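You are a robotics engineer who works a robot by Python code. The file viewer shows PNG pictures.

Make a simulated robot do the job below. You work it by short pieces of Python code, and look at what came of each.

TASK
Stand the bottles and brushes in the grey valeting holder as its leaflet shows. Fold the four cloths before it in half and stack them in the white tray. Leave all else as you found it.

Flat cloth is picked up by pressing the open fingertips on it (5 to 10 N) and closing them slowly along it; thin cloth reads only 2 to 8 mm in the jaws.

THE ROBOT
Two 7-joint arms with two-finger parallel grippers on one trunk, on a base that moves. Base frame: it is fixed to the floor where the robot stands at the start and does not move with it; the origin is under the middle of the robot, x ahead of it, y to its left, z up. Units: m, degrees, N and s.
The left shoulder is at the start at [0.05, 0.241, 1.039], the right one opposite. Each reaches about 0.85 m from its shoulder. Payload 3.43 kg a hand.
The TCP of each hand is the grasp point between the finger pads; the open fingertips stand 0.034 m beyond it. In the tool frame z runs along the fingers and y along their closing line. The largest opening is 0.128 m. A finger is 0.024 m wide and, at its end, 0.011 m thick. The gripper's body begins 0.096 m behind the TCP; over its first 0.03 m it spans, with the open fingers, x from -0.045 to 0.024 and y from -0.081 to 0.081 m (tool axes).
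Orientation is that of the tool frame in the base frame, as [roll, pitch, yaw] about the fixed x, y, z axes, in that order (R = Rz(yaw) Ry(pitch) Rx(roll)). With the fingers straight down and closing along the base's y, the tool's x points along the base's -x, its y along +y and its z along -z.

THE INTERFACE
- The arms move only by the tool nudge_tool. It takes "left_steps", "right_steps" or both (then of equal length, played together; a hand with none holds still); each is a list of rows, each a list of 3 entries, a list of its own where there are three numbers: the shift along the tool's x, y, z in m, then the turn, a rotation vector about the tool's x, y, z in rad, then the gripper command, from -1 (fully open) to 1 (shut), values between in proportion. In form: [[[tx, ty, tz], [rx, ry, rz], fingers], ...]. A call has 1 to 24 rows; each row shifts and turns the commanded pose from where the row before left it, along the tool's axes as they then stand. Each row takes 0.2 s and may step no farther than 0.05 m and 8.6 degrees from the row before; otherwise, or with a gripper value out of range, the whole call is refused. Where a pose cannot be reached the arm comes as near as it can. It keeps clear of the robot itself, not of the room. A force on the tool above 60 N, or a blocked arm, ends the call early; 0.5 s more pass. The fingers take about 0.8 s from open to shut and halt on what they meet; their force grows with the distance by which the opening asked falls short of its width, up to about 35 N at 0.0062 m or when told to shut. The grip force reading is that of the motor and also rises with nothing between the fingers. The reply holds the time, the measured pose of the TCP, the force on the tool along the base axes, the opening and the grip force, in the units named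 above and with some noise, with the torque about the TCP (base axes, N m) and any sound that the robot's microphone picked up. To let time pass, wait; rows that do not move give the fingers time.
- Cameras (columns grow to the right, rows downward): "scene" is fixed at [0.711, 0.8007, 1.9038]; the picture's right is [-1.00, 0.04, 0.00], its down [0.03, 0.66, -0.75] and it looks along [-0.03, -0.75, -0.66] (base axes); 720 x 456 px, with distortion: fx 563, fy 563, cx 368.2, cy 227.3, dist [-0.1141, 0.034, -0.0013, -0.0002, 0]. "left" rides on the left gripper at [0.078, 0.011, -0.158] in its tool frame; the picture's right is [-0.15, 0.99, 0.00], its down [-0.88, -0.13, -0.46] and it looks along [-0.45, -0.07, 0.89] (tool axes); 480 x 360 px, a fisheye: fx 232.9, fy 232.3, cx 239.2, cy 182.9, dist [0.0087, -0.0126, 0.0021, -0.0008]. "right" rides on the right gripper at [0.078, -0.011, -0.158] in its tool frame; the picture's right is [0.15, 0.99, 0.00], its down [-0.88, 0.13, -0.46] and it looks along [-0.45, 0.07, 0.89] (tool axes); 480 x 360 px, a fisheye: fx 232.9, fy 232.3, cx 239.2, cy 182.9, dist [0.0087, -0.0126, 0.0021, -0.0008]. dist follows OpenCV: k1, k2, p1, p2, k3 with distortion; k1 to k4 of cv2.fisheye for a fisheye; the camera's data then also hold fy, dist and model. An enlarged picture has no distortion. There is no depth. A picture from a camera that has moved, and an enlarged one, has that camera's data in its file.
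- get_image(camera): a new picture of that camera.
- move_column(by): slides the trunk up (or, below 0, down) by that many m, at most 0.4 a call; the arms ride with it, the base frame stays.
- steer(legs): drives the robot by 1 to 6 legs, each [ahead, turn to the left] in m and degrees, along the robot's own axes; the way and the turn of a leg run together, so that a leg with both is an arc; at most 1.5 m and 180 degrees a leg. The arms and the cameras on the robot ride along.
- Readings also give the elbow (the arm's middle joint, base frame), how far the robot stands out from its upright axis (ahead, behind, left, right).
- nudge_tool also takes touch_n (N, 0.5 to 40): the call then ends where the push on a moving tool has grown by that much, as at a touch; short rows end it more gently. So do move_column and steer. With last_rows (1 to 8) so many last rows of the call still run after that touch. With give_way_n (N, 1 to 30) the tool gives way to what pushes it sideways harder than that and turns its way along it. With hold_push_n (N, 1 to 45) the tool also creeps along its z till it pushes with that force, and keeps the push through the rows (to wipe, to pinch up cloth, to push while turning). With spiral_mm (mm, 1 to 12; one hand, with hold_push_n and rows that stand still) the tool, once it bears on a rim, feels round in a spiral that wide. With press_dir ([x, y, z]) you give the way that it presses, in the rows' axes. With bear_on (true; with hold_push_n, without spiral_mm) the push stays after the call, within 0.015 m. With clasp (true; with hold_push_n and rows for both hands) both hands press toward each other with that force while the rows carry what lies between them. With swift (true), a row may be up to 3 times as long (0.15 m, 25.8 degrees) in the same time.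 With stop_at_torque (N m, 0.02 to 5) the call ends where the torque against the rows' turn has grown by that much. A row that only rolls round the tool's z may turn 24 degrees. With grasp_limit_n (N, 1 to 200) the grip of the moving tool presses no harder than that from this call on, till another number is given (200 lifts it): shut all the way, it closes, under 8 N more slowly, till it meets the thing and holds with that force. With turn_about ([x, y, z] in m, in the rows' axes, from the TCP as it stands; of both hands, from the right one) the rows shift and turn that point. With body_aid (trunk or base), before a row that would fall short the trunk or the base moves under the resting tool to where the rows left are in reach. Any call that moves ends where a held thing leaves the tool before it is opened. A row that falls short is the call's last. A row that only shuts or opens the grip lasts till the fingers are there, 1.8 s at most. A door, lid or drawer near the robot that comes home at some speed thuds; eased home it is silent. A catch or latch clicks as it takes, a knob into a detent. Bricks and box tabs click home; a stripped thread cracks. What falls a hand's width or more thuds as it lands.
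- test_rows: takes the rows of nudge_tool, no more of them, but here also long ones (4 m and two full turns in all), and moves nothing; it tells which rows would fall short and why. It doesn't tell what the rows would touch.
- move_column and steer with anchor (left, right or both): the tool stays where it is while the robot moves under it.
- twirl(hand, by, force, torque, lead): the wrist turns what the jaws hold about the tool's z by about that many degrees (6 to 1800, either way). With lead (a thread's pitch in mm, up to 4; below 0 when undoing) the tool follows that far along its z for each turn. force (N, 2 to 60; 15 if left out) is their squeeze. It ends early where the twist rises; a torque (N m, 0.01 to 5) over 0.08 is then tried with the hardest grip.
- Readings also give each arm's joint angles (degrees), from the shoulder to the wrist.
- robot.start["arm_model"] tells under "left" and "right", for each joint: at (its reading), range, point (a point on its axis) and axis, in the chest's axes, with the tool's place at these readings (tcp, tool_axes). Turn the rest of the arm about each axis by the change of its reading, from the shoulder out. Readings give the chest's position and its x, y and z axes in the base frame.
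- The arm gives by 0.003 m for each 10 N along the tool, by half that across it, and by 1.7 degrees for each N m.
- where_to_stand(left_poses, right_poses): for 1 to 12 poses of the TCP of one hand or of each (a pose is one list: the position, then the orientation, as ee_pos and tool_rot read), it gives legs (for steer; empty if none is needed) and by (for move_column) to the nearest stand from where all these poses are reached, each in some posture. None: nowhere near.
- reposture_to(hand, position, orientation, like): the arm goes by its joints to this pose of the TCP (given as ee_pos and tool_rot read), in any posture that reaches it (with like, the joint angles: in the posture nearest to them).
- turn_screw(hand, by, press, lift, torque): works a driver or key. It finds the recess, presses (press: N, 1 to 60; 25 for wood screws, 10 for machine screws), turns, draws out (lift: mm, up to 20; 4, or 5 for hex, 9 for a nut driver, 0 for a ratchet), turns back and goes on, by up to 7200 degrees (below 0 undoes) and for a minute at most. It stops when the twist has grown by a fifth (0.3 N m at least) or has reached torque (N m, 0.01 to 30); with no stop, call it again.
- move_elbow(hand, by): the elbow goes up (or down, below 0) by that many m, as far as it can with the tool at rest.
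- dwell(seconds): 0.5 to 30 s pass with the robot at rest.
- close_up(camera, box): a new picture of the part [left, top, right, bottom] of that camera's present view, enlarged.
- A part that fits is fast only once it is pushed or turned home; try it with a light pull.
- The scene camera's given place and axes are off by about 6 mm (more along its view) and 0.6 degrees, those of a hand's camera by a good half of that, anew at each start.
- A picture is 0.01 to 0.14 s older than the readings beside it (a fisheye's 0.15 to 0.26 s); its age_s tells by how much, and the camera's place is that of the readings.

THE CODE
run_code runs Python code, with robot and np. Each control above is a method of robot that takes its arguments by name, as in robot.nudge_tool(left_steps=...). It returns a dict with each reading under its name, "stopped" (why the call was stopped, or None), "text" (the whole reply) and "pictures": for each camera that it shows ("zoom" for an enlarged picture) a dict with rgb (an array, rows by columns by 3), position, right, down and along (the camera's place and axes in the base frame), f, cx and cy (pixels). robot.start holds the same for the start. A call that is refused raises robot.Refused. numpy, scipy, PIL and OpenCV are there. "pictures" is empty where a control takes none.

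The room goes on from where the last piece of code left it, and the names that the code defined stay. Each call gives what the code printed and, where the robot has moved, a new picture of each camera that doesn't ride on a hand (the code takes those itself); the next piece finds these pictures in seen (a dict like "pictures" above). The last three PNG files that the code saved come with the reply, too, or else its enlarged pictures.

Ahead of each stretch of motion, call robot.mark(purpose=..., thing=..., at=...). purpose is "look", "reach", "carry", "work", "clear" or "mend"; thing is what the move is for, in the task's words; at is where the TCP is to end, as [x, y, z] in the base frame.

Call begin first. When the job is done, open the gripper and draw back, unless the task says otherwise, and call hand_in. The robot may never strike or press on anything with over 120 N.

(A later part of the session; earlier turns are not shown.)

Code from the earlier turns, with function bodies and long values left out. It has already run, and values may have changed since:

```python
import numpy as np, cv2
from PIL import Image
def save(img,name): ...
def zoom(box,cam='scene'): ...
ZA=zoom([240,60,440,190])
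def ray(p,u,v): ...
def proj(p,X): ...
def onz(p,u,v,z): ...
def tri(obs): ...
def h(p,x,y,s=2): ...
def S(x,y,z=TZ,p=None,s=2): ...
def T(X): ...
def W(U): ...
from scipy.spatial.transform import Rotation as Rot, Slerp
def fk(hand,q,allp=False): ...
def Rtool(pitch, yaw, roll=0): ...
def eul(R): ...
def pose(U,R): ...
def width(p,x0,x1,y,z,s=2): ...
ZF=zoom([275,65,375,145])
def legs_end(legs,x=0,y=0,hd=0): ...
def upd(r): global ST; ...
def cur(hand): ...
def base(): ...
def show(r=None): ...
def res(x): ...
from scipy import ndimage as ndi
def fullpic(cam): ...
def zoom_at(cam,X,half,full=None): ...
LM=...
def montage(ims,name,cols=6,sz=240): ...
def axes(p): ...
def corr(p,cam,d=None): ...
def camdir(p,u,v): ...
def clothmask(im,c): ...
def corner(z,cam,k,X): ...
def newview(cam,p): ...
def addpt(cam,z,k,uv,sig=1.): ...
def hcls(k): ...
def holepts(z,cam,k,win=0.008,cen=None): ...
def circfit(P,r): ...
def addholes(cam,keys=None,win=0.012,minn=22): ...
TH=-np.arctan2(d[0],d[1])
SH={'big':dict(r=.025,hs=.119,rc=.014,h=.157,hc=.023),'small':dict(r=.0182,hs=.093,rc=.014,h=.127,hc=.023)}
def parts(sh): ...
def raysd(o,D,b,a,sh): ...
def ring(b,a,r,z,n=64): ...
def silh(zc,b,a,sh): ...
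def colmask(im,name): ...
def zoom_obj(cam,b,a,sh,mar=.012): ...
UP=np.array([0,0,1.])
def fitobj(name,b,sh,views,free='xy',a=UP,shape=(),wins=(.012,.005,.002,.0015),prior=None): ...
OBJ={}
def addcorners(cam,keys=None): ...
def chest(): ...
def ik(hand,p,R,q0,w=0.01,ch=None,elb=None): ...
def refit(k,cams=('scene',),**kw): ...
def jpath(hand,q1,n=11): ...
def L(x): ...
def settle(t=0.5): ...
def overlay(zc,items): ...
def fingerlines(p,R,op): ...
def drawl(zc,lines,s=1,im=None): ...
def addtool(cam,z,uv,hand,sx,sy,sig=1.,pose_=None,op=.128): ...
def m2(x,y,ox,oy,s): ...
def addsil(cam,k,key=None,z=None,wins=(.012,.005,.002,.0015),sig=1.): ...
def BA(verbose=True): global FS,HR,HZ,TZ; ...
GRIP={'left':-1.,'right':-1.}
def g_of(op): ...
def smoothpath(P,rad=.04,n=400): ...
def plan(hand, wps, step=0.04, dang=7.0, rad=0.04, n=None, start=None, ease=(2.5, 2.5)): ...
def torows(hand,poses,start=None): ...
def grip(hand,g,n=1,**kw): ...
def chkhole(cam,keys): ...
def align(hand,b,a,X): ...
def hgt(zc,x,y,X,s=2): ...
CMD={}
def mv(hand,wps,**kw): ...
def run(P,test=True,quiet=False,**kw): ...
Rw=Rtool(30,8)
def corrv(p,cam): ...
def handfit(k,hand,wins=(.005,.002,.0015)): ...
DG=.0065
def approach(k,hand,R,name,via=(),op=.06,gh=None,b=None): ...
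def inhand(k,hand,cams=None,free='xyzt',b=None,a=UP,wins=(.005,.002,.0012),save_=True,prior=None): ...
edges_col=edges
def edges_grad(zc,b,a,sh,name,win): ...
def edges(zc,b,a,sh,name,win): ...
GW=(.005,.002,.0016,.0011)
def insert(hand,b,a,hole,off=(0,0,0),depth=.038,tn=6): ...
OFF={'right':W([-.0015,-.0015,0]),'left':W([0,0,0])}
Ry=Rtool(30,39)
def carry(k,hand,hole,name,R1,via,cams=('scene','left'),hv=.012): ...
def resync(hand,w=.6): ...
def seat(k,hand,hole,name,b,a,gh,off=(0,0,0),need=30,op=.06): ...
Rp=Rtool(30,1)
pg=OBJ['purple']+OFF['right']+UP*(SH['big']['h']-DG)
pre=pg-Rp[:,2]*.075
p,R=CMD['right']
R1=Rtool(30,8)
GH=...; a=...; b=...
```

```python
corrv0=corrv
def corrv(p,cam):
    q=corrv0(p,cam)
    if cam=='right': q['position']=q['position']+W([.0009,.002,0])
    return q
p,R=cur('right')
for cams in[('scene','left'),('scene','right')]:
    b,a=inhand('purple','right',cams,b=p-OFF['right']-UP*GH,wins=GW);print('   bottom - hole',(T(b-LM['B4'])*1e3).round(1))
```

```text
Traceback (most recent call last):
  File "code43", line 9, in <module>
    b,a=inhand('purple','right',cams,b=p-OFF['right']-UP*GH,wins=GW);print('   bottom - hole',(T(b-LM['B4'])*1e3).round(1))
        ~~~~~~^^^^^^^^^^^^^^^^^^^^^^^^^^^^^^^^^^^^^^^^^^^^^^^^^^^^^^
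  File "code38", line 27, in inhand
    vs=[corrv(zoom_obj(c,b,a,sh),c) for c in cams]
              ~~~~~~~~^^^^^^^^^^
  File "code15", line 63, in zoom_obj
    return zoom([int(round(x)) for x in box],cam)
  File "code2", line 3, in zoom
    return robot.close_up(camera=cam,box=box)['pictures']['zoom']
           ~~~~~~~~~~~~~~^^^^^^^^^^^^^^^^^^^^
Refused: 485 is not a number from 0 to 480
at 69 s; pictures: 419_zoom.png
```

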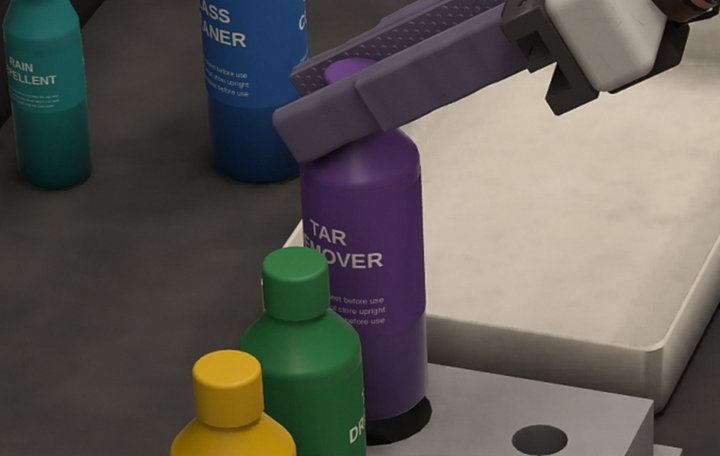

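```python
b,a=inhand('purple','right',('scene','right'),b=p-OFF['right']-UP*GH,wins=GW);print('   bottom - hole',(T(b-LM['B4'])*1e3).round(1))
print(T(R[:,1]))
```

```text
purple ('scene', 'right') base [ 0.948  -0.4634  0.8921] tilt deg [ 0.1  -0.43] n [84, 55] e 0.14 grip height 0.1525 axis in tool mm [ 0.8 -0.8  1.4]
   bottom - hole [-0.1  0.2 11.9]
[ 0.1399 -0.9902  0.0035]
at 69 s; pictures: m.png
```

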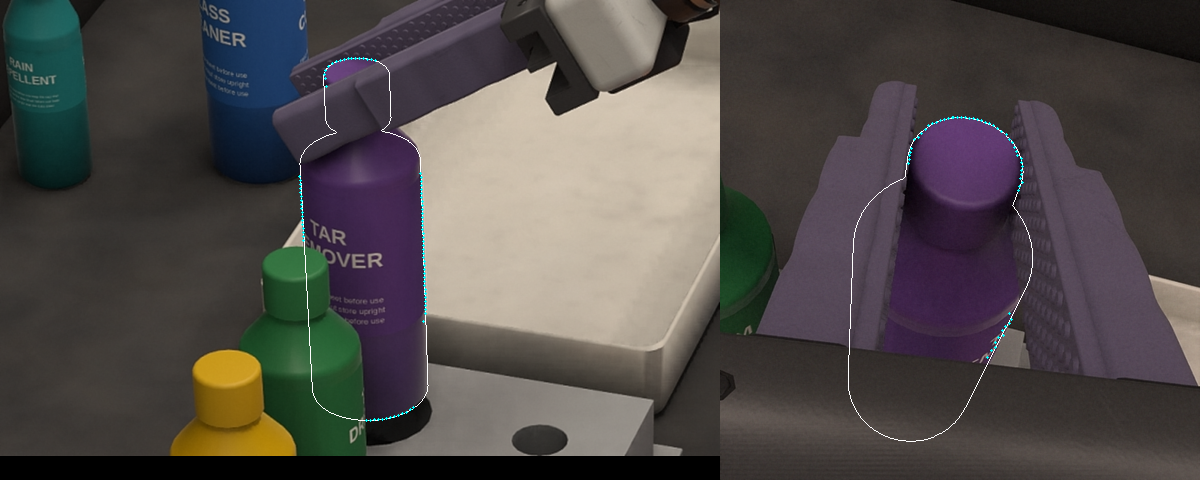

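```python
seat('purple','right','B4','purple bottle',b,UP,GH)
Rp=Rtool(30,-12);pg=OBJ['blue']+OFF['right']+UP*(SH['big']['h']-DG);pre=pg-Rp[:,2]*.075
robot.mark(purpose='reach',thing='blue bottle',at=L(pg))
p,R=CMD['right']
run({'right':mv('right',[(p+UP*.07,R,None),(W([.99,-.66,1.06]),None,None),(pre,Rp,None)],rad=[.03,.06],step=.045)});settle();resync('right',.4)
approach('blue','right',Rp,'blue bottle')
grip('right',1.)
R1=Rtool(30,20)
b,a,GH=carry('blue','right','B1','blue bottle',R1,lambda p,R,hov:([(p+UP*.2,R,None),(np.r_[hov[:2],p[2]+.21],R1,None)],[.1,.035]),cams=('scene','left'))
```

```text
STOPPED stopped in row 11 (right hand): the force on the tool changed by as much as was asked; the commanded pose now 
right at [ 0.9473 -0.4652  0.9998] err mm [0.5 0.5 5.2] deg 0.32 F [-0.4  0.4 -0.6] open 0.027 34.8 q [  90.   55.  -93.  119.   29.  -68. -100.] elb [ 0.65 -0.78  1.13] cz 1.1359
bottom under rim mm 32.8
grip 0.06 0.0 F [-1.1  0.4 -1. ] None
right at [ 1.0337 -0.7126  1.0306] err mm [-0.7 -1.3 -0.5] deg 0.36 F [-1.7  1.1  0.1] open 0.06 0.0 q [  94.   71.  -92.   97.   40.  -56. -115.] elb [ 0.58 -0.83  1.14] cz 1.1361
handfit blue [-1.4 -1.9  0. ] [80] 0.1
right at [ 1.0983 -0.7256  0.9936] err mm [ 0.3 -0.4  0. ] deg 0.29 F [-2.3  0.   0.7] open 0.06 0.1 q [  89.   61.  -93.   78.   40.  -45. -118.] elb [ 0.62 -0.8   1.13] cz 1.1361
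handfit blue [-1.  -1.9  0. ] [55] 0.1
axis in tool [ 0.2 -0.1  0.4]
grip 0.027 34.7 F [-2.5  0.1  0.5] None
right at [ 0.9464 -0.2183  1.0426] err mm [ 0.2  1.  -1.7] deg 0.25 F [-0.2  2.4 -4.5] open 0.027 34.6 q [  97.   16.  -94.   93.   38.  -69. -100.] elb [ 0.72 -0.59  1.17] cz 1.1357
blue ('scene', 'left') base [ 0.9466 -0.2169  0.8903] tilt deg [0.38 0.02] n [93, 76] e 0.14 grip height 0.1527 axis in tool mm [ 0.7 -1.   1.2]
   bottom - hole [-1.1  0.9 10.2]
at 83 s; pictures: scene, m.png
```

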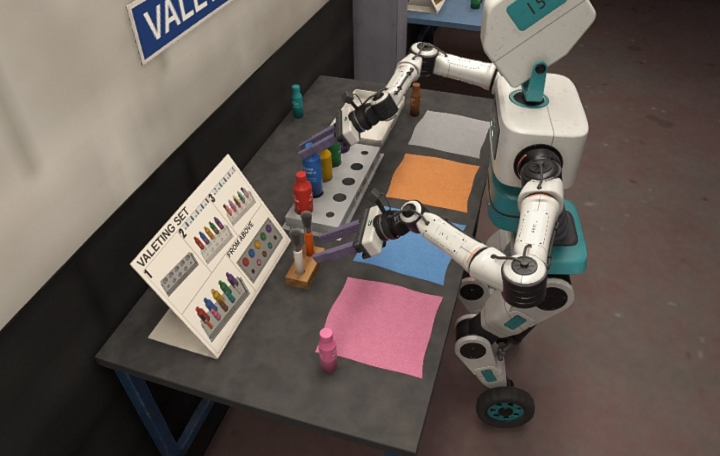

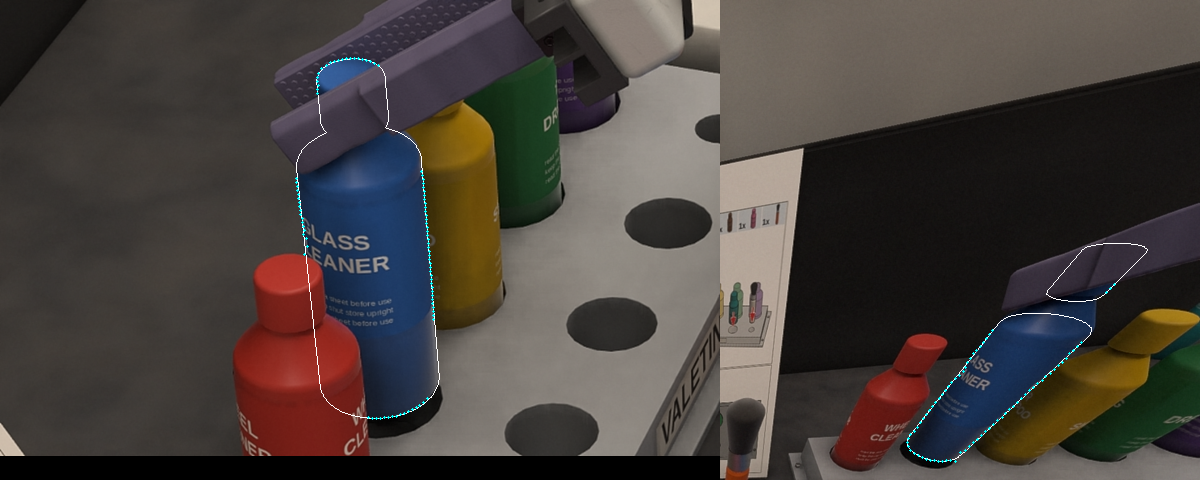

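```python
seat('blue','right','B1','blue bottle',b,a,GH)
Rt=Rtool(24,-8);pg=OBJ['teal']+OFF['right']+UP*(SH['small']['h']-DG);pre=pg-Rt[:,2]*.08
robot.mark(purpose='reach',thing='teal bottle',at=L(pg))
p,R=CMD['right']
run({'right':mv('right',[(p+UP*.08,R,None),(W([.98,-.58,1.075]),None,None),(pre,Rt,None)],rad=[.03,.08],step=.048)});settle();resync('right',.4)
SH['brush']=dict(parts=[(.011,0,.102,.002)])
def edges_side(zc,b,a,sh,name,win,zr=(.03,.097),r=.011):
    o=zc['position'];f=cv2.GaussianBlur(zc['rgb'].astype(np.float32),(0,0),0.7);H,Wd=f.shape[:2];out=[]
    for z in np.linspace(*zr,30):
        c=b+a*z;n=np.cross(c-o,a);n/=np.linalg.norm(n)
        for s in(1,-1):
            ts=np.arange(-win-.0004,win+.0004,.00005);uv=proj(zc,c+s*np.outer(r+ts,n))
            if uv.min()<2 or uv[:,0].max()>Wd-3 or uv[:,1].max()>H-3: continue
            u0=proj(zc,c+s*n*.004);px=f[int(np.clip(u0[1],0,H-1)),int(np.clip(u0[0],0,Wd-1))]
            if name=='white' and not(px.min()>75 and px.max()-px.min()<32 and px[0]>=px[2]-4): continue
            if name=='orange' and not(px[0]>80 and px[0]>1.7*px[1]): continue
            col=np.stack([ndi.map_coordinates(f[...,k],[uv[:,1],uv[:,0]],order=1) for k in range(3)],1)
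            gr=np.linalg.norm(ndi.gaussian_filter1d(col,3,axis=0,order=1),axis=1);j=8+np.argmax(gr[8:-8])
            if j in(8,len(ts)-9) or gr[j]<.5: continue
            out.append(uv[j])
    return np.array(out).reshape(-1,2)
ZR_=[.03,.097]
def edges(zc,b,a,sh,name,win):
    if 'parts' in sh: return edges_side(zc,b,a,sh,name,win,ZR_,sh['parts'][0][0])
    return edges_col(zc,b,a,sh,name,win) if win not in(.0016,.0011) else edges_grad(zc,b,a,sh,name,win)
BR={}
for k in['orange','white']:
    BR[k]=inhand(k,'left',('scene','left'),free='xyt',wins=(.003,.0015,.001));save(np.array(Image.open('m.png')),k+'.png')
```

```text
STOPPED stopped in row 11 (right hand): the force on the tool changed by as much as was asked; the commanded pose now 
right at [ 0.9471 -0.2191  1.0001] err mm [0.4 0.2 5.3] deg 0.14 F [ 0.1  1.4 -1.5] open 0.027 35.1 q [ 93.  16. -97.  93.  32. -68. -96.] elb [ 0.72 -0.59  1.15] cz 1.1357
bottom under rim mm 32.7
grip 0.06 0.0 F [-0.1  1.7  0.2] None
right at [ 1.1236 -0.6742  0.9903] err mm [ 0.9 -0.1 -0.5] deg 0.19 F [-2.   1.4 -0.3] open 0.06 0.0 q [  89.   55.  -97.   75.   29.  -40. -107.] elb [ 0.64 -0.78  1.13] cz 1.1359
orange ('scene', 'left') base [0.8661 0.0203 0.845 ] tilt deg [ 1.02 -0.38] n [54, 39] e 0.09 grip height 0.1276 axis in tool mm [34.3 68.9 64.1]
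white ('scene', 'left') base [0.8676 0.0898 0.845 ] tilt deg [ 0.02 -0.03] n [52, 51] e 0.03 grip height 0.1294 axis in tool mm [40.5 -0.8 71.1]
at 91 s; pictures: scene, orange.png, m.png, white.png
```

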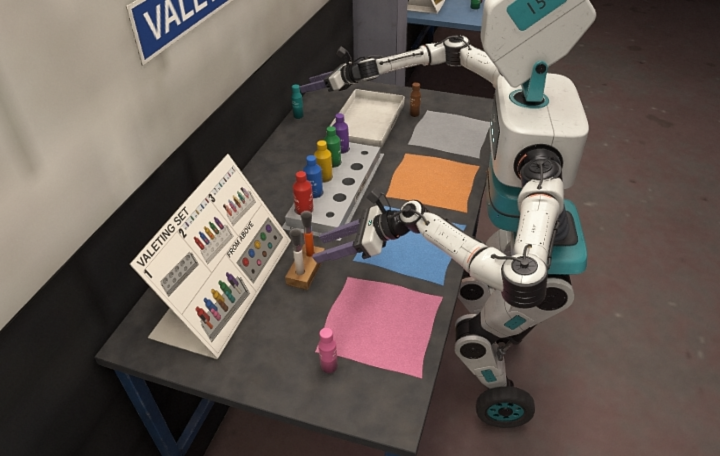

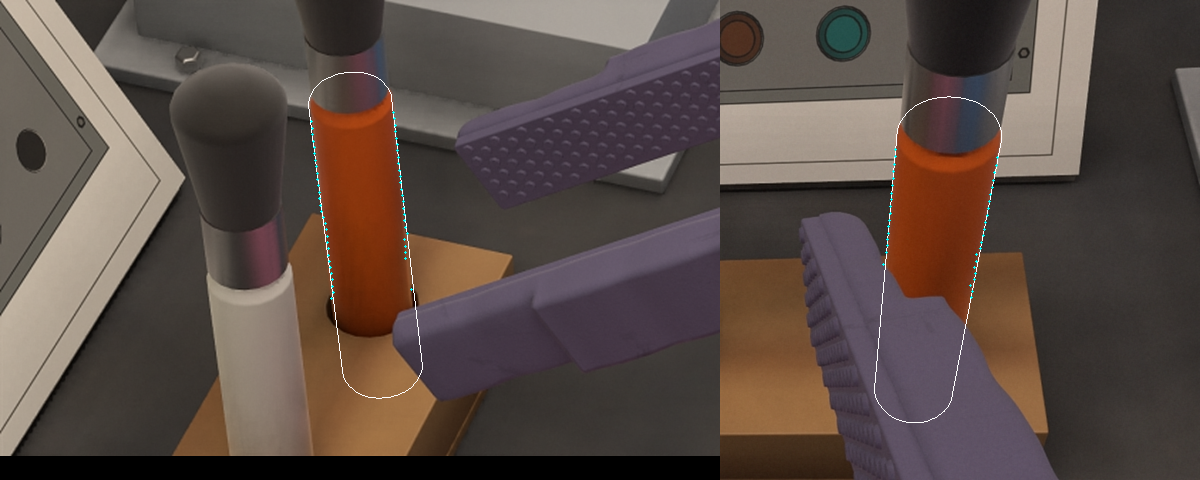

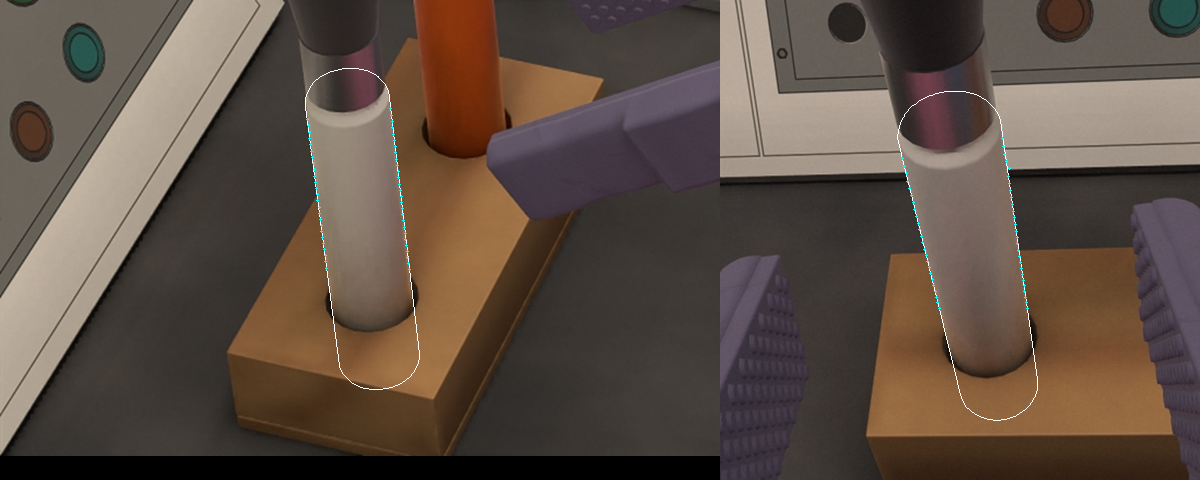

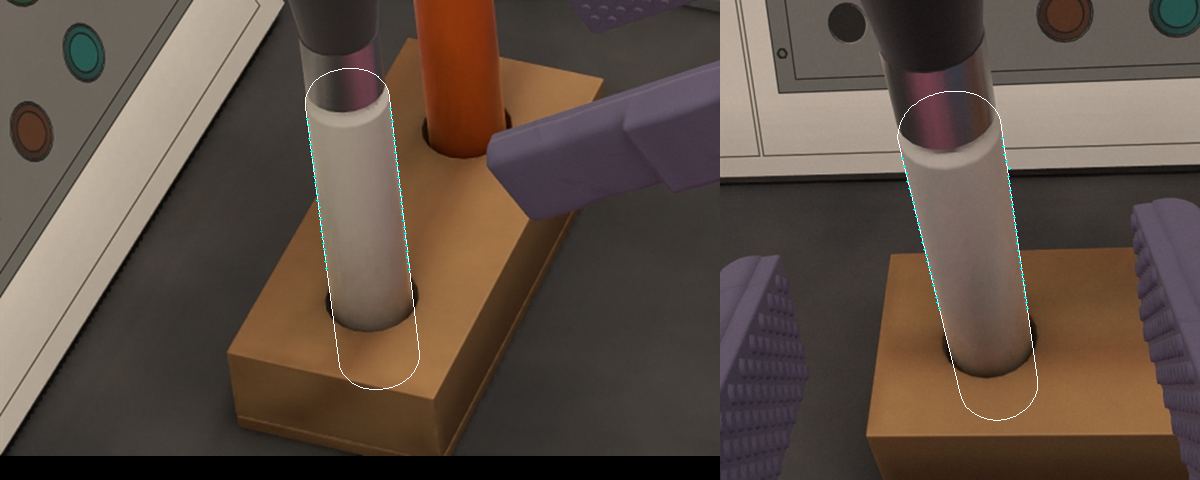

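```python
OBJ['white']=BR['white'][0].copy();OBJ['orange']=np.r_[(BR['orange'][0]+BR['orange'][1]*.08)[:2],.845]
resync('left',.4);pw=np.r_[OBJ['white'][:2],.93]
robot.mark(purpose='reach',thing='white brush',at=L(pw))
run({'left':mv('left',[(pw,Rw,g_of(.046))],step=.03)});settle()
b,a=inhand('white','left',('scene','left'),free='xy',wins=(.003,.0015,.001))
p,R=cur('left');off=R.T@(b+UP*(p[2]-b[2])-p)
assert np.linalg.norm(off)<.003
grip('left',1.)
p,R=CMD['left'];GH=p[2]-.845;R1=Rtool(30,-15);hov=LM['F4']+UP*(GH+.012)
robot.mark(purpose='carry',thing='white brush',at=L(LM['F4']+UP*(GH-.034)))
ps=mv('left',[(p+UP*.07,R,None),(W([.785,.08,1.005]),None,None),(W([.80,-.06,1.005]),None,None),(hov+UP*.028,R1,None),(hov,None,None)],rad=[.025,.04,.1,.025],step=.045)
print(np.array([T(x[0]) for x in ps]).round(3)[:10])
run({'left':ps});settle()
ZR_[:]=[.004,.097];p,R=cur('left');b,a=inhand('white','left',('scene','left'),b=p-UP*GH,free='xyt',wins=(.003,.0015,.001));print('   bottom - hole',(T(b-LM['F4'])*1e3).round(1))
```

```text
left at [0.868  0.0898 0.9299] err mm [ 0.5 -0.  -0.1] deg 0.18 F [-0.2  1.   0.1] open 0.045 0.1 q [  72.   67.  -85.  108.   26.  -42. -112.] elb [0.4 0.2 1.1] cz 1.1359
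white ('scene', 'left') base [0.8676 0.0897 0.845 ] tilt deg [0. 0.] n [19, 35] e 0.04 grip height 0.0850 axis in tool mm [-0.1 -0.  -0.1]
grip 0.0208 35.4 F [-0.2  1.   0.1] None
[[ 0.868  0.09   0.947]
 [ 0.868  0.09   0.981]
 [ 0.836  0.086  1.002]
 [ 0.797  0.072  1.004]
 [ 0.79   0.031  1.005]
 [ 0.795 -0.011  1.005]
 [ 0.8   -0.053  1.005]
 [ 0.806 -0.095  1.005]
 [ 0.813 -0.137  1.005]
 [ 0.82  -0.18   1.005]]
left at [ 0.8682 -0.4639  0.9777] err mm [ 0.1 -0.2  0.7] deg 0.42 F [-1.3  1.6  0.2] open 0.0208 35.2 q [  81.   -9.  -90.   88.   23.  -74. -101.] elb [ 0.63 -0.11  1.09] cz 1.1364
white ('scene', 'left') base [ 0.8683 -0.4644  0.8921] tilt deg [-0.49  0.52] n [36, 18] e 0.11 grip height 0.0849 axis in tool mm [-0.2  0.3 -0.3]
   bottom - hole [ 0.3 -0.7 12. ]
at 98 s; pictures: scene, m.png
```

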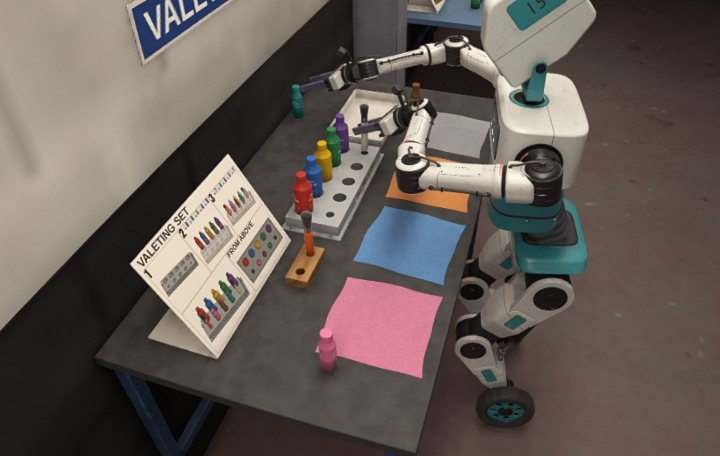

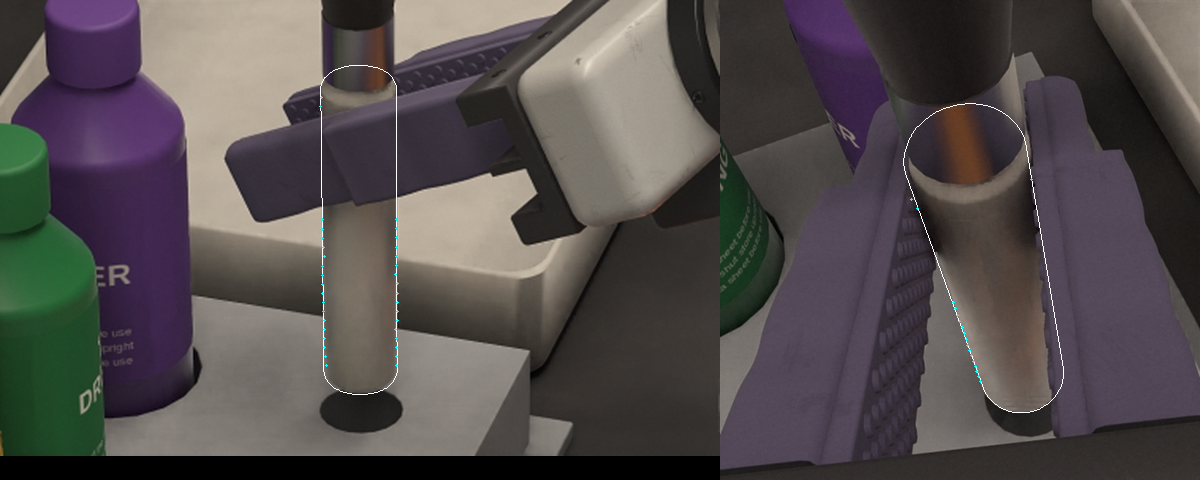

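```python
seat('white','left','F4','white brush',b,UP,GH,op=.048)
Rk=Rtool(30,42);pg=OBJ['pink']+UP*(SH['small']['h']-DG);pre=pg-Rk[:,2]*.085
robot.mark(purpose='reach',thing='pink bottle',at=L(pg))
p,R=CMD['left']
run({'left':mv('left',[(p-R[:,2]*.095,R,None),(W([.775,.06,1.02]),Rtool(30,18),None),(pre,Rk,g_of(.06))],rad=[.04,.1],step=.048)});settle();resync('left',.4)
fullpic('scene');z=zoom([280,95,400,200]);save(cv2.resize(z['rgb'],None,fx=1.5,fy=1.5),'s.png')
```

```text
STOPPED stopped in row 11 (left hand): the force on the tool changed by as much as was asked; the commanded pose now l
left at [ 0.8683 -0.4631  0.931 ] err mm [ 0.5 -0.4  4. ] deg 0.20 F [0.3 2.8 0.6] open 0.0208 34.5 q [ 77.  -9. -94.  86.  18. -71. -98.] elb [ 0.62 -0.11  1.07] cz 1.1363
bottom under rim mm 34.0
grip 0.0478 0.1 F [-0.   2.8  0.6] None
left at [0.6478 0.2744 1.0021] err mm [-1.6  0.1  1.3] deg 0.21 F [ 1.7 -0.8 -0.1] open 0.0608 0.0 q [  79.  107.  -85.  130.   31.  -57. -104.] elb [0.2  0.19 1.15] cz 1.1366
at 107 s; pictures: scene, s.png
```

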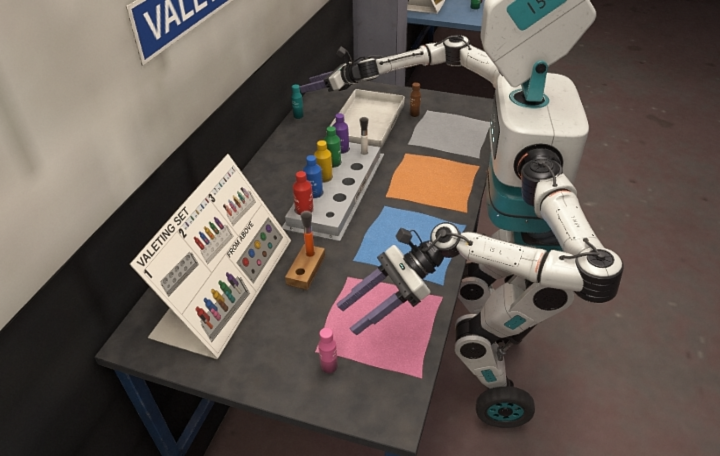

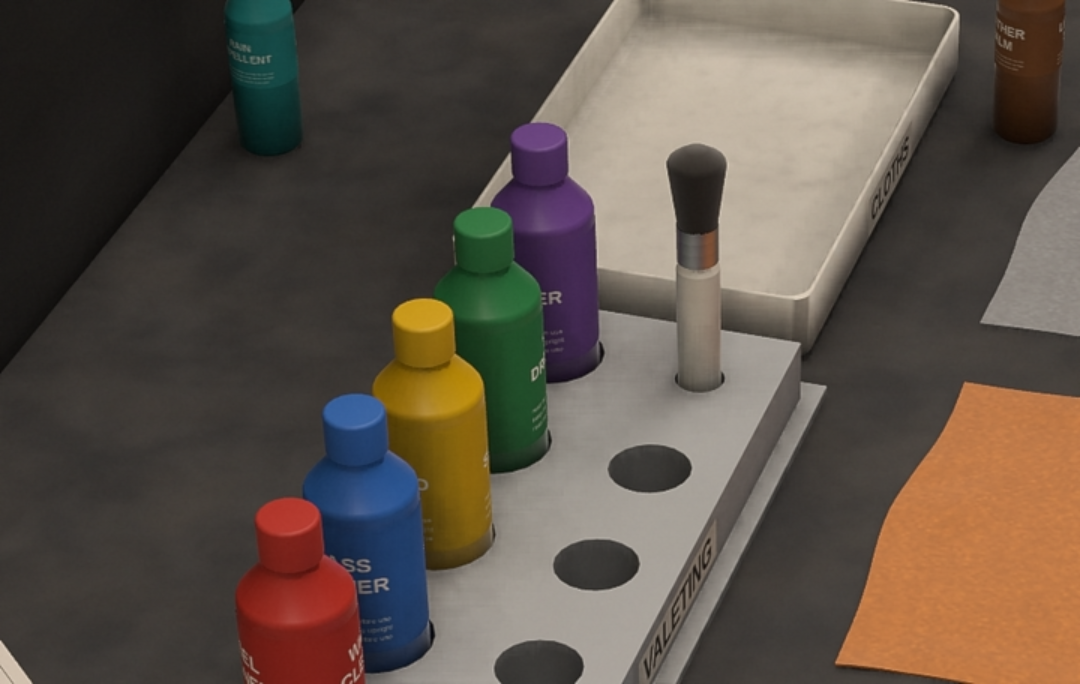

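```python
approach('teal','right',Rt,'teal bottle')
grip('right',1.)
R1=Rtool(24,10)
b,a,GH=carry('teal','right','F3','teal bottle',R1,lambda p,R,hov:([(p+UP*.05,R,None),(W([1.08,-.62,1.16]),None,None),(np.r_[hov[:2],1.165],R1,None)],[.02,.08,.035]),cams=('scene','right'))
```

```text
handfit teal [-1.2 -1.8  0. ] [77] 0.1
right at [ 1.1955 -0.6839  0.9589] err mm [0.2 0.6 0.6] deg 0.20 F [-0.9 -0.3  0.7] open 0.06 0.1 q [  85.   39.  -99.   42.   42.  -24. -118.] elb [ 0.69 -0.7   1.11] cz 1.1366
handfit teal [-0.9 -1.5  0. ] [68] 0.1
axis in tool [0.2 0.1 0.4]
grip 0.0268 34.8 F [-0.9  0.   1. ] None
right at [ 0.8661 -0.3842  1.0092] err mm [-0.5 -0.9 -0.4] deg 0.29 F [-0.6 -0.1 -2. ] open 0.0268 34.8 q [  98.   41. -106.  131.   22.  -85.  -79.] elb [ 0.68 -0.71  1.17] cz 1.1372
teal ('scene', 'right') base [ 0.8674 -0.3826  0.8921] tilt deg [ 0.1  -0.35] n [116, 75] e 0.16 grip height 0.1174 axis in tool mm [ 0.6 -0.5  1.3]
   bottom - hole [-0.6 -0.9 11.9]
at 115 s; pictures: scene, m.png
```

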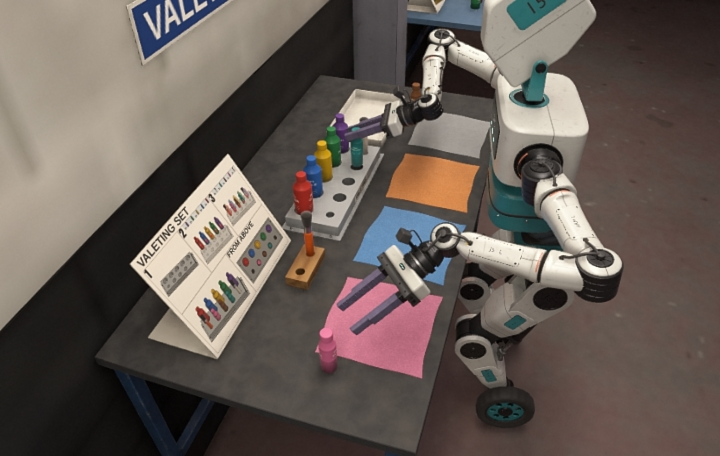

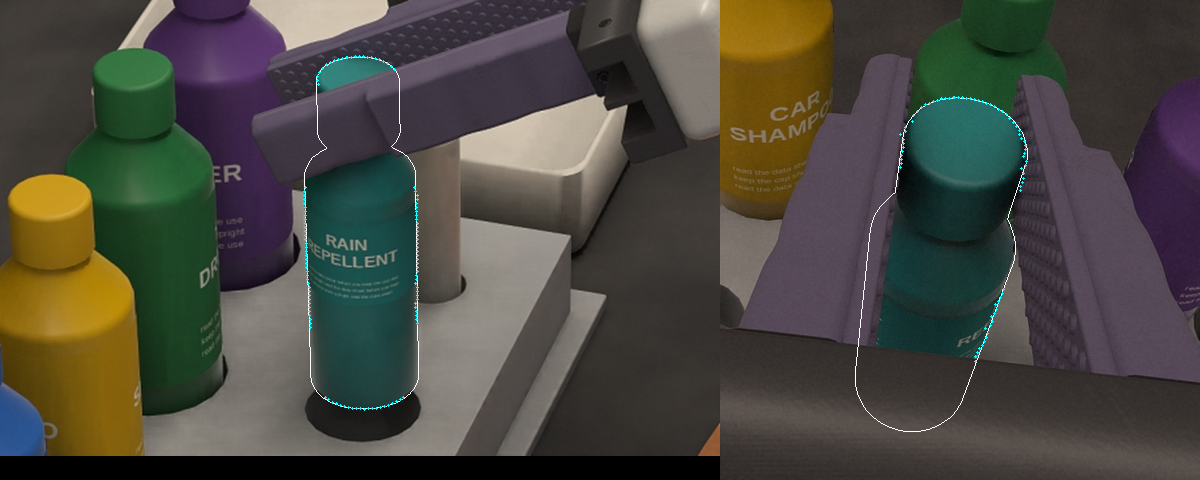

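```python
seat('teal','right','F3','teal bottle',b,UP,GH,op=.052)
Rb=Rtool(37,-12);pg=OBJ['brown']+OFF['right']+UP*(SH['small']['h']-DG);pre=pg+UP*.062-W([.01,0,0])
robot.mark(purpose='reach',thing='brown bottle',at=L(pg))
p,R=CMD['right']
run({'right':mv('right',[(p+UP*.105,R,None),(W([.87,-.68,1.07]),None,None),(pre+UP*.02,Rb,g_of(.06)),(pre,None,None)],rad=[.03,.1,.02],step=.045)});settle();resync('right',.4)
b,n,im=handfit('brown','right',wins=(.004,.002,.0016,.0011));save(im,'m.png')
```

```text
STOPPED stopped in row 11 (right hand): the force on the tool changed by as much as was asked; the commanded pose now 
right at [ 0.866  -0.3831  0.965 ] err mm [-0.9  0.1  5.4] deg 0.13 F [-1.5  0.6  0.8] open 0.0268 35.0 q [  92.   40. -109.  129.   14.  -85.  -76.] elb [ 0.69 -0.71  1.14] cz 1.1371
bottom under rim mm 32.6
grip 0.0516 0.0 F [-1.6  0.8  0.8] None
right at [ 0.7711 -0.8195  1.0187] err mm [-1.1  0.2 -1.6] deg 0.38 F [0.2 0.6 0.9] open 0.0608 0.0 q [ 111.  125.  -96.  134.   60.  -61. -144.] elb [ 0.31 -0.86  1.08] cz 1.1372
handfit brown [-0.5 -2.8  0. ] [103] 0.09
at 123 s; pictures: scene, m.png
```

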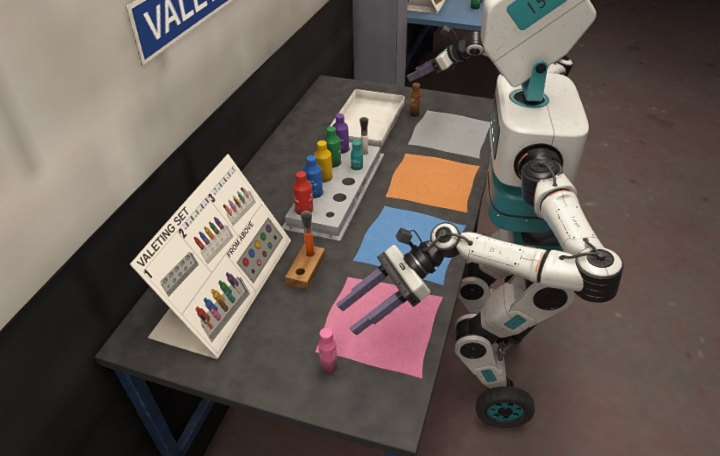

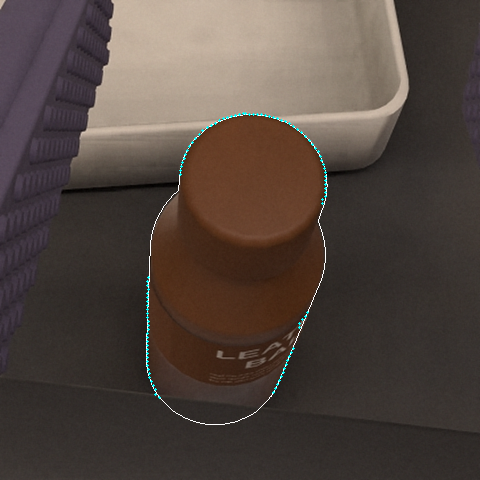

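```python
_hf=handfit
def handfit(k,hand,wins=(.004,.002,.0016,.0011)): return _hf(k,hand,wins)
approach('brown','right',Rb,'brown bottle',b=b)
grip('right',1.)
R1=Rtool(37,16)
b,a,GH=carry('brown','right','F2','brown bottle',R1,lambda p,R,hov:([(p+UP*.08,R,None),(W([.86,-.66,1.155]),None,None),(np.r_[hov[:2],1.16],R1,None)],[.03,.08,.035]),cams=('scene','right'))
```

```text
right at [ 0.7837 -0.8211  0.9575] err mm [ 0.5 -0.1 -0.8] deg 0.40 F [-1.2 -0.3  1.8] open 0.0608 0.1 q [ 111.  125. -110.  132.   48.  -52. -139.] elb [ 0.31 -0.86  1.07] cz 1.1377
handfit brown [-0.5 -2.7  0. ] [110] 0.1
axis in tool [-0.2 -0.  -0.3]
grip 0.0266 35.5 F [-0.2 -0.5  1.4] None
right at [ 0.8653 -0.3009  1.008 ] err mm [-1.1  0.4 -0.2] deg 0.27 F [ 1.1  0.9 -0.9] open 0.0266 35.1 q [100.  28. -98. 117.  42. -80. -89.] elb [ 0.71 -0.65  1.18] cz 1.138
brown ('scene', 'right') base [ 0.8656 -0.2991  0.8921] tilt deg [ 0.11 -0.55] n [122, 77] e 0.19 grip height 0.1163 axis in tool mm [ 0.3 -0.7  0.4]
   bottom - hole [-2.3  0.7 12.1]
at 131 s; pictures: scene, m.png
```

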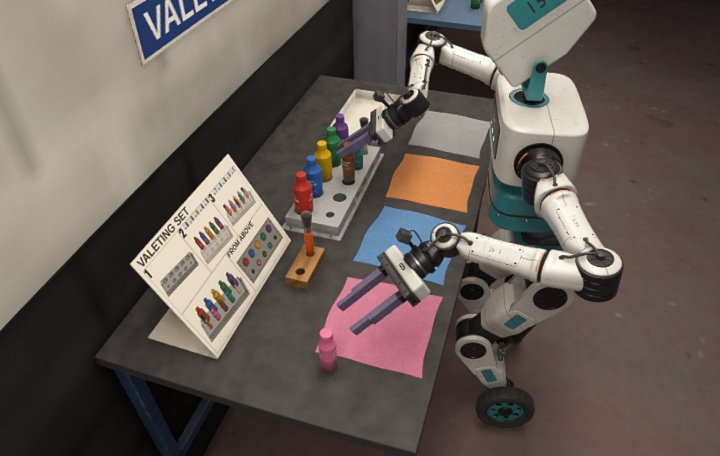

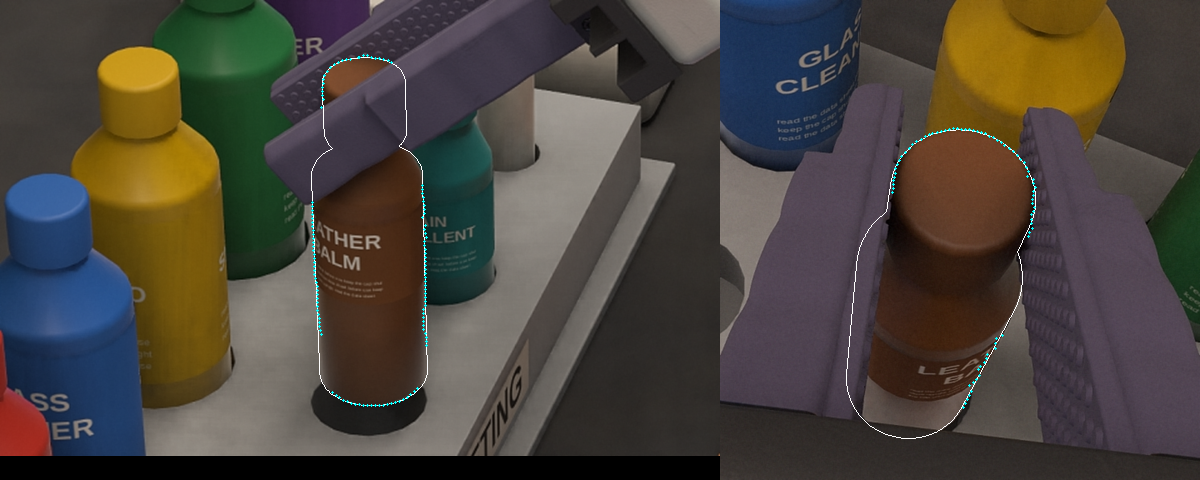

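```python
seat('brown','right','F2','brown bottle',b,UP,GH,op=.052)
def Rcl(side,tilt=0,lean=0,yaw=0):
    # fingers down, closing along u; camera toward side*v; tilt: tips away from robot; lean: tips toward +v
    x=np.array([0,side,0.]);z=np.array([0,0,-1.]);M=np.stack([x,np.cross(z,x),z],1)
    Q=Rot.from_euler('z',yaw+np.degrees(TH),degrees=True)*Rot.from_euler('y',-tilt,degrees=True)*Rot.from_euler('x',lean,degrees=True)
    return Q.as_matrix()@M
def chest_at(u,v,hd,z=1.138): return W([u,v,z]),Rot.from_euler('z',np.radians(hd)+TH).as_matrix()
def tip2tcp(U,R): return W(U)-R[:,2]*.034
np.set_printoptions(precision=3,suppress=True,linewidth=190)
for nm,ch,hand,U,tl,ln in [('blue',(.317,-.346,10),'right',[.625,-.22,.842],0,0),('blue',(.317,-.346,10),'left',[.625,-.05,.842],0,0),
   ('trayfar',(.317,-.346,-24),'right',[.99,-.805,.97],45,-5),('trayfar',(.317,-.346,-24),'left',[.99,-.635,.97],42,-15),
   ('traynear',(.317,-.346,-24),'right',[.888,-.805,.856],30,-5),('traynear',(.317,-.346,-24),'left',[.888,-.635,.856],30,-15)]:
    for side in(1,-1):
        R=Rcl(side,tl,ln);out=[]
        for q0 in([100,25,-100,100,100,-80,-90],[100,25,-100,100,100,-80,60],[100,25,-100,100,-60,80,0]):
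            q,e,el,wr=ik(hand,tip2tcp(U,R),R,q0,ch=chest_at(*ch));out.append('%s e%.0f'%(q.round().astype(int),e*1e3))
        print(nm,hand,side,*out)
fullpic('scene');ZH=zoom([470,170,610,320]);save(cv2.resize(ZH['rgb'],None,fx=2,fy=2,interpolation=cv2.INTER_CUBIC),'s.png')
sc=corr(ZF,'scene');sa=corr(ZA,'scene')
for k,(x,y) in dict(a=(630,505),b=(832,212),c=(1170,260),d=(1008,572)).items(): print('tray',k,T(S(x,y,.875,sa)))
for c in 'pbog': print(c,[T(LM[c+k]).round(3)[:2].tolist() for k in('nl','nr','fl','fr')])
```

```text
STOPPED stopped in row 11 (right hand): the force on the tool changed by as much as was asked; the commanded pose now 
right at [ 0.8683 -0.3013  0.9639] err mm [0.4 0.4 5.6] deg 0.22 F [-2.3  1.1 -0.2] open 0.0266 34.6 q [  95.   28. -102.  116.   36.  -78.  -86.] elb [ 0.71 -0.65  1.16] cz 1.1379
bottom under rim mm 32.4
grip 0.0516 0.1 F [-2.3  1.3 -0.7] None
blue right 1 [  96    0 -100  102   94  -79 -160] e0 [ 137  -21 -134  102  150  -38  172] e0 [ 102   -1 -105  102  -81   73   20] e0
blue right -1 [ 102   -1 -105  102   99  -73   20] e0 [  96    0 -100  102   94  -79   20] e0 [ 139  -23 -135  102  -25   37  168] e0
blue left 1 [ 100   60 -107  127   89  -81  -34] e0 [ 101   60 -108  127   89  -80  -34] e0 [ 102   60 -109  128  -91   79  146] e0
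blue left -1 [ 130   31 -147  141   75  -50 -172] e57 [ 100   60 -107  127   89  -81  146] e0 [ 102   60 -110  127  -90   79  -34] e0
trayfar right 1 [ 115   17 -147   73   39  -10 -172] e33 [ 95  20 -98  50  85 -45 102] e0 [  99   20 -106   50  -87   42  -78] e0
trayfar right -1 [ 96  20 -98  50  86 -45 -78] e0 [  97   20 -100   50   88  -44  -77] e0 [ 102   19 -114   50  -81   39  102] e0
trayfar left 1 [ 98   3 -99  59  61 -65  -6] e0 [ 106    1 -114   59   74  -58   -2] e0 [ 119  -12 -147   56  -68   40  172] e5
trayfar left -1 [ 118   -6 -138   65   90  -43 -172] e9 [ 95   3 -93  59  56 -68 172] e0 [ 107    0 -117   59 -104   56   -2] e0
traynear right 1 [ 111   24 -147   88   36  -20 -172] e39 [  90   31 -100   68   80  -53  110] e0 [  96   29 -112   68  -92   48  -69] e0
traynear right -1 [  91   30 -102   68   81  -52  -70] e0 [  94   30 -107   68   85  -50  -69] e0 [  95   29 -110   68  -94   49  111] e0
traynear left 1 [ 87   5 -97  72  58 -70   5] e0 [  99    1 -114   72   72  -58   11] e0 [  95    3 -108   72   67  -62   10] e0
traynear left -1 [ 100    1 -117   72   74  -57 -168] e0 [ 114  -14 -147   63  122  -37  172] e16 [  99    1 -115   72 -107   58   11] e0
tray a [ 1.038 -0.562  0.875]
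tray b [ 1.037 -0.885  0.875]
tray c [ 0.841 -0.885  0.875]
tray d [ 0.839 -0.557  0.875]
p [[0.497, 0.294], [0.502, 0.045], [0.748, 0.296], [0.754, 0.047]]
b [[0.508, 0.005], [0.492, -0.243], [0.76, -0.015], [0.743, -0.263]]
o [[0.5, -0.303], [0.5, -0.553], [0.752, -0.306], [0.752, -0.555]]
g [[0.507, -0.597], [0.495, -0.845], [0.758, -0.612], [0.741, -0.835]]
at 134 s; pictures: scene, s.png
```

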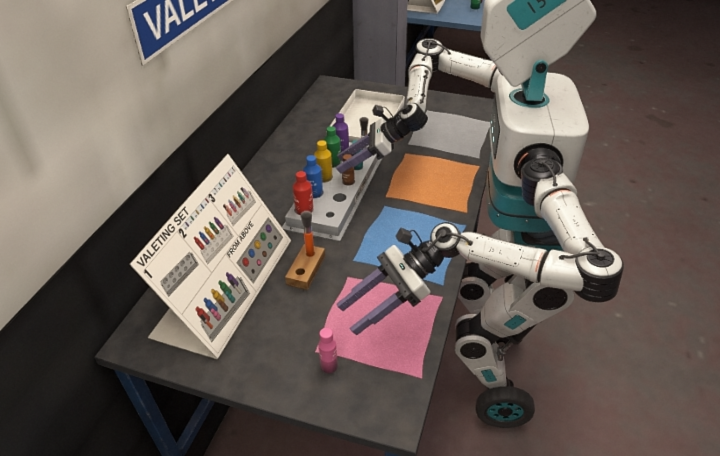

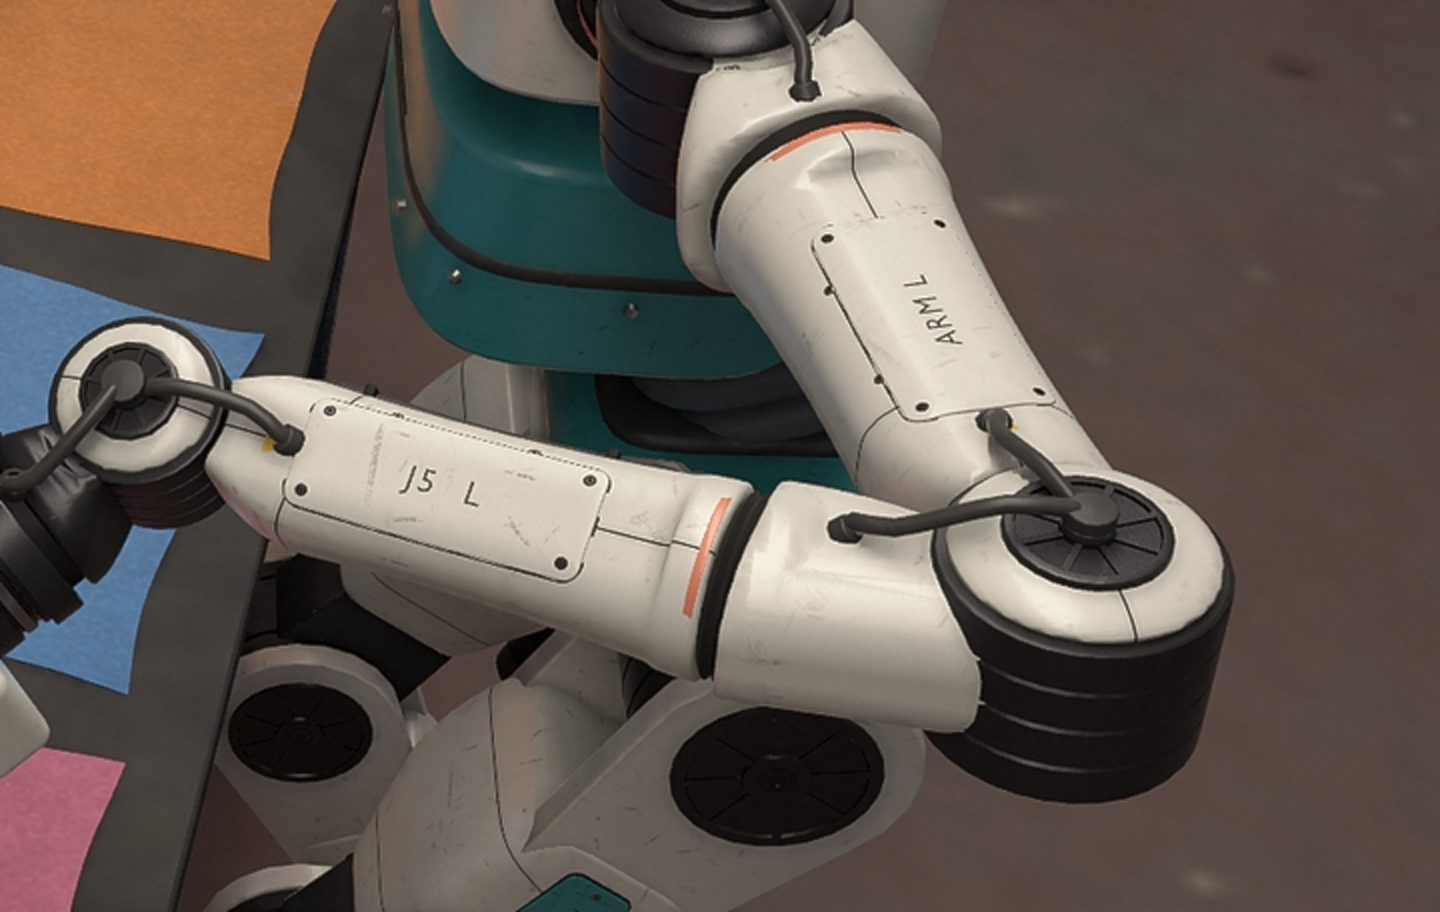

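```python
np.set_printoptions(precision=4,suppress=True,linewidth=190)
p,R=CMD['right'];e=W([.70,-.45,1.0])
robot.mark(purpose='clear',thing='brown bottle',at=L(e))
run({'right':mv('right',[(p-R[:,2]*.085,R,None),(W([.76,-.39,1.03]),None,None),(e,Rcl(-1),g_of(.05))],rad=[.02,.04],step=.045,dang=8)});resync('right',.4)
settle()
approach('pink','left',Rk,'pink bottle')
grip('left',1.)
R1=Rtool(30,-3)
b,a,GH=carry('pink','left','F1','pink bottle',R1,lambda p,R,hov:([(p+UP*.085,R,None),(W([.775,.02,1.045]),Rtool(30,12),None),(W([.80,-.12,1.045]),None,None),(hov+UP*.032,R1,None)],[.035,.1,.05,.025]),cams=('scene','left'))
```

```text
right at [ 0.7003 -0.4508  1.0001] err mm [ 0.3 -0.8  0.1] deg 0.55 F [-0.1  0.7 -0.4] open 0.0516 0.0 q [106.  48. -88. 122. 107. -96.  -4.] elb [ 0.66 -0.75  1.2 ] cz 1.1381
handfit pink [0.4 0.9 0. ] [156] 0.09
left at [0.7049 0.3247 0.958 ] err mm [ 0.4  0.2 -0.3] deg 0.25 F [ 1.4 -1.4  1.1] open 0.0608 0.2 q [  75.   95.  -88.  112.   26.  -49. -101.] elb [0.26 0.2  1.14] cz 1.1381
handfit pink [0.2 0.8 0. ] [109] 0.1
axis in tool [-0.1 -0.4 -0.1]
grip 0.0266 35.2 F [ 1.4 -1.1  1.2] None
left at [ 0.8659 -0.2188  1.0082] err mm [-1.9 -0.9 -0.5] deg 0.44 F [ 0.6  1.5 -1. ] open 0.0266 35.1 q [  83.   29.  -85.  116.   27.  -78. -102.] elb [0.57 0.08 1.1 ] cz 1.1384
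pink ('scene', 'left') base [ 0.8651 -0.2196  0.8908] tilt deg [-0.02  0.44] n [135, 72] e 0.19 grip height 0.1175 axis in tool mm [-0.3  0.4 -0.6]
   bottom - hole [-2.6 -1.7 10.8]
at 146 s; pictures: scene, m.png
```

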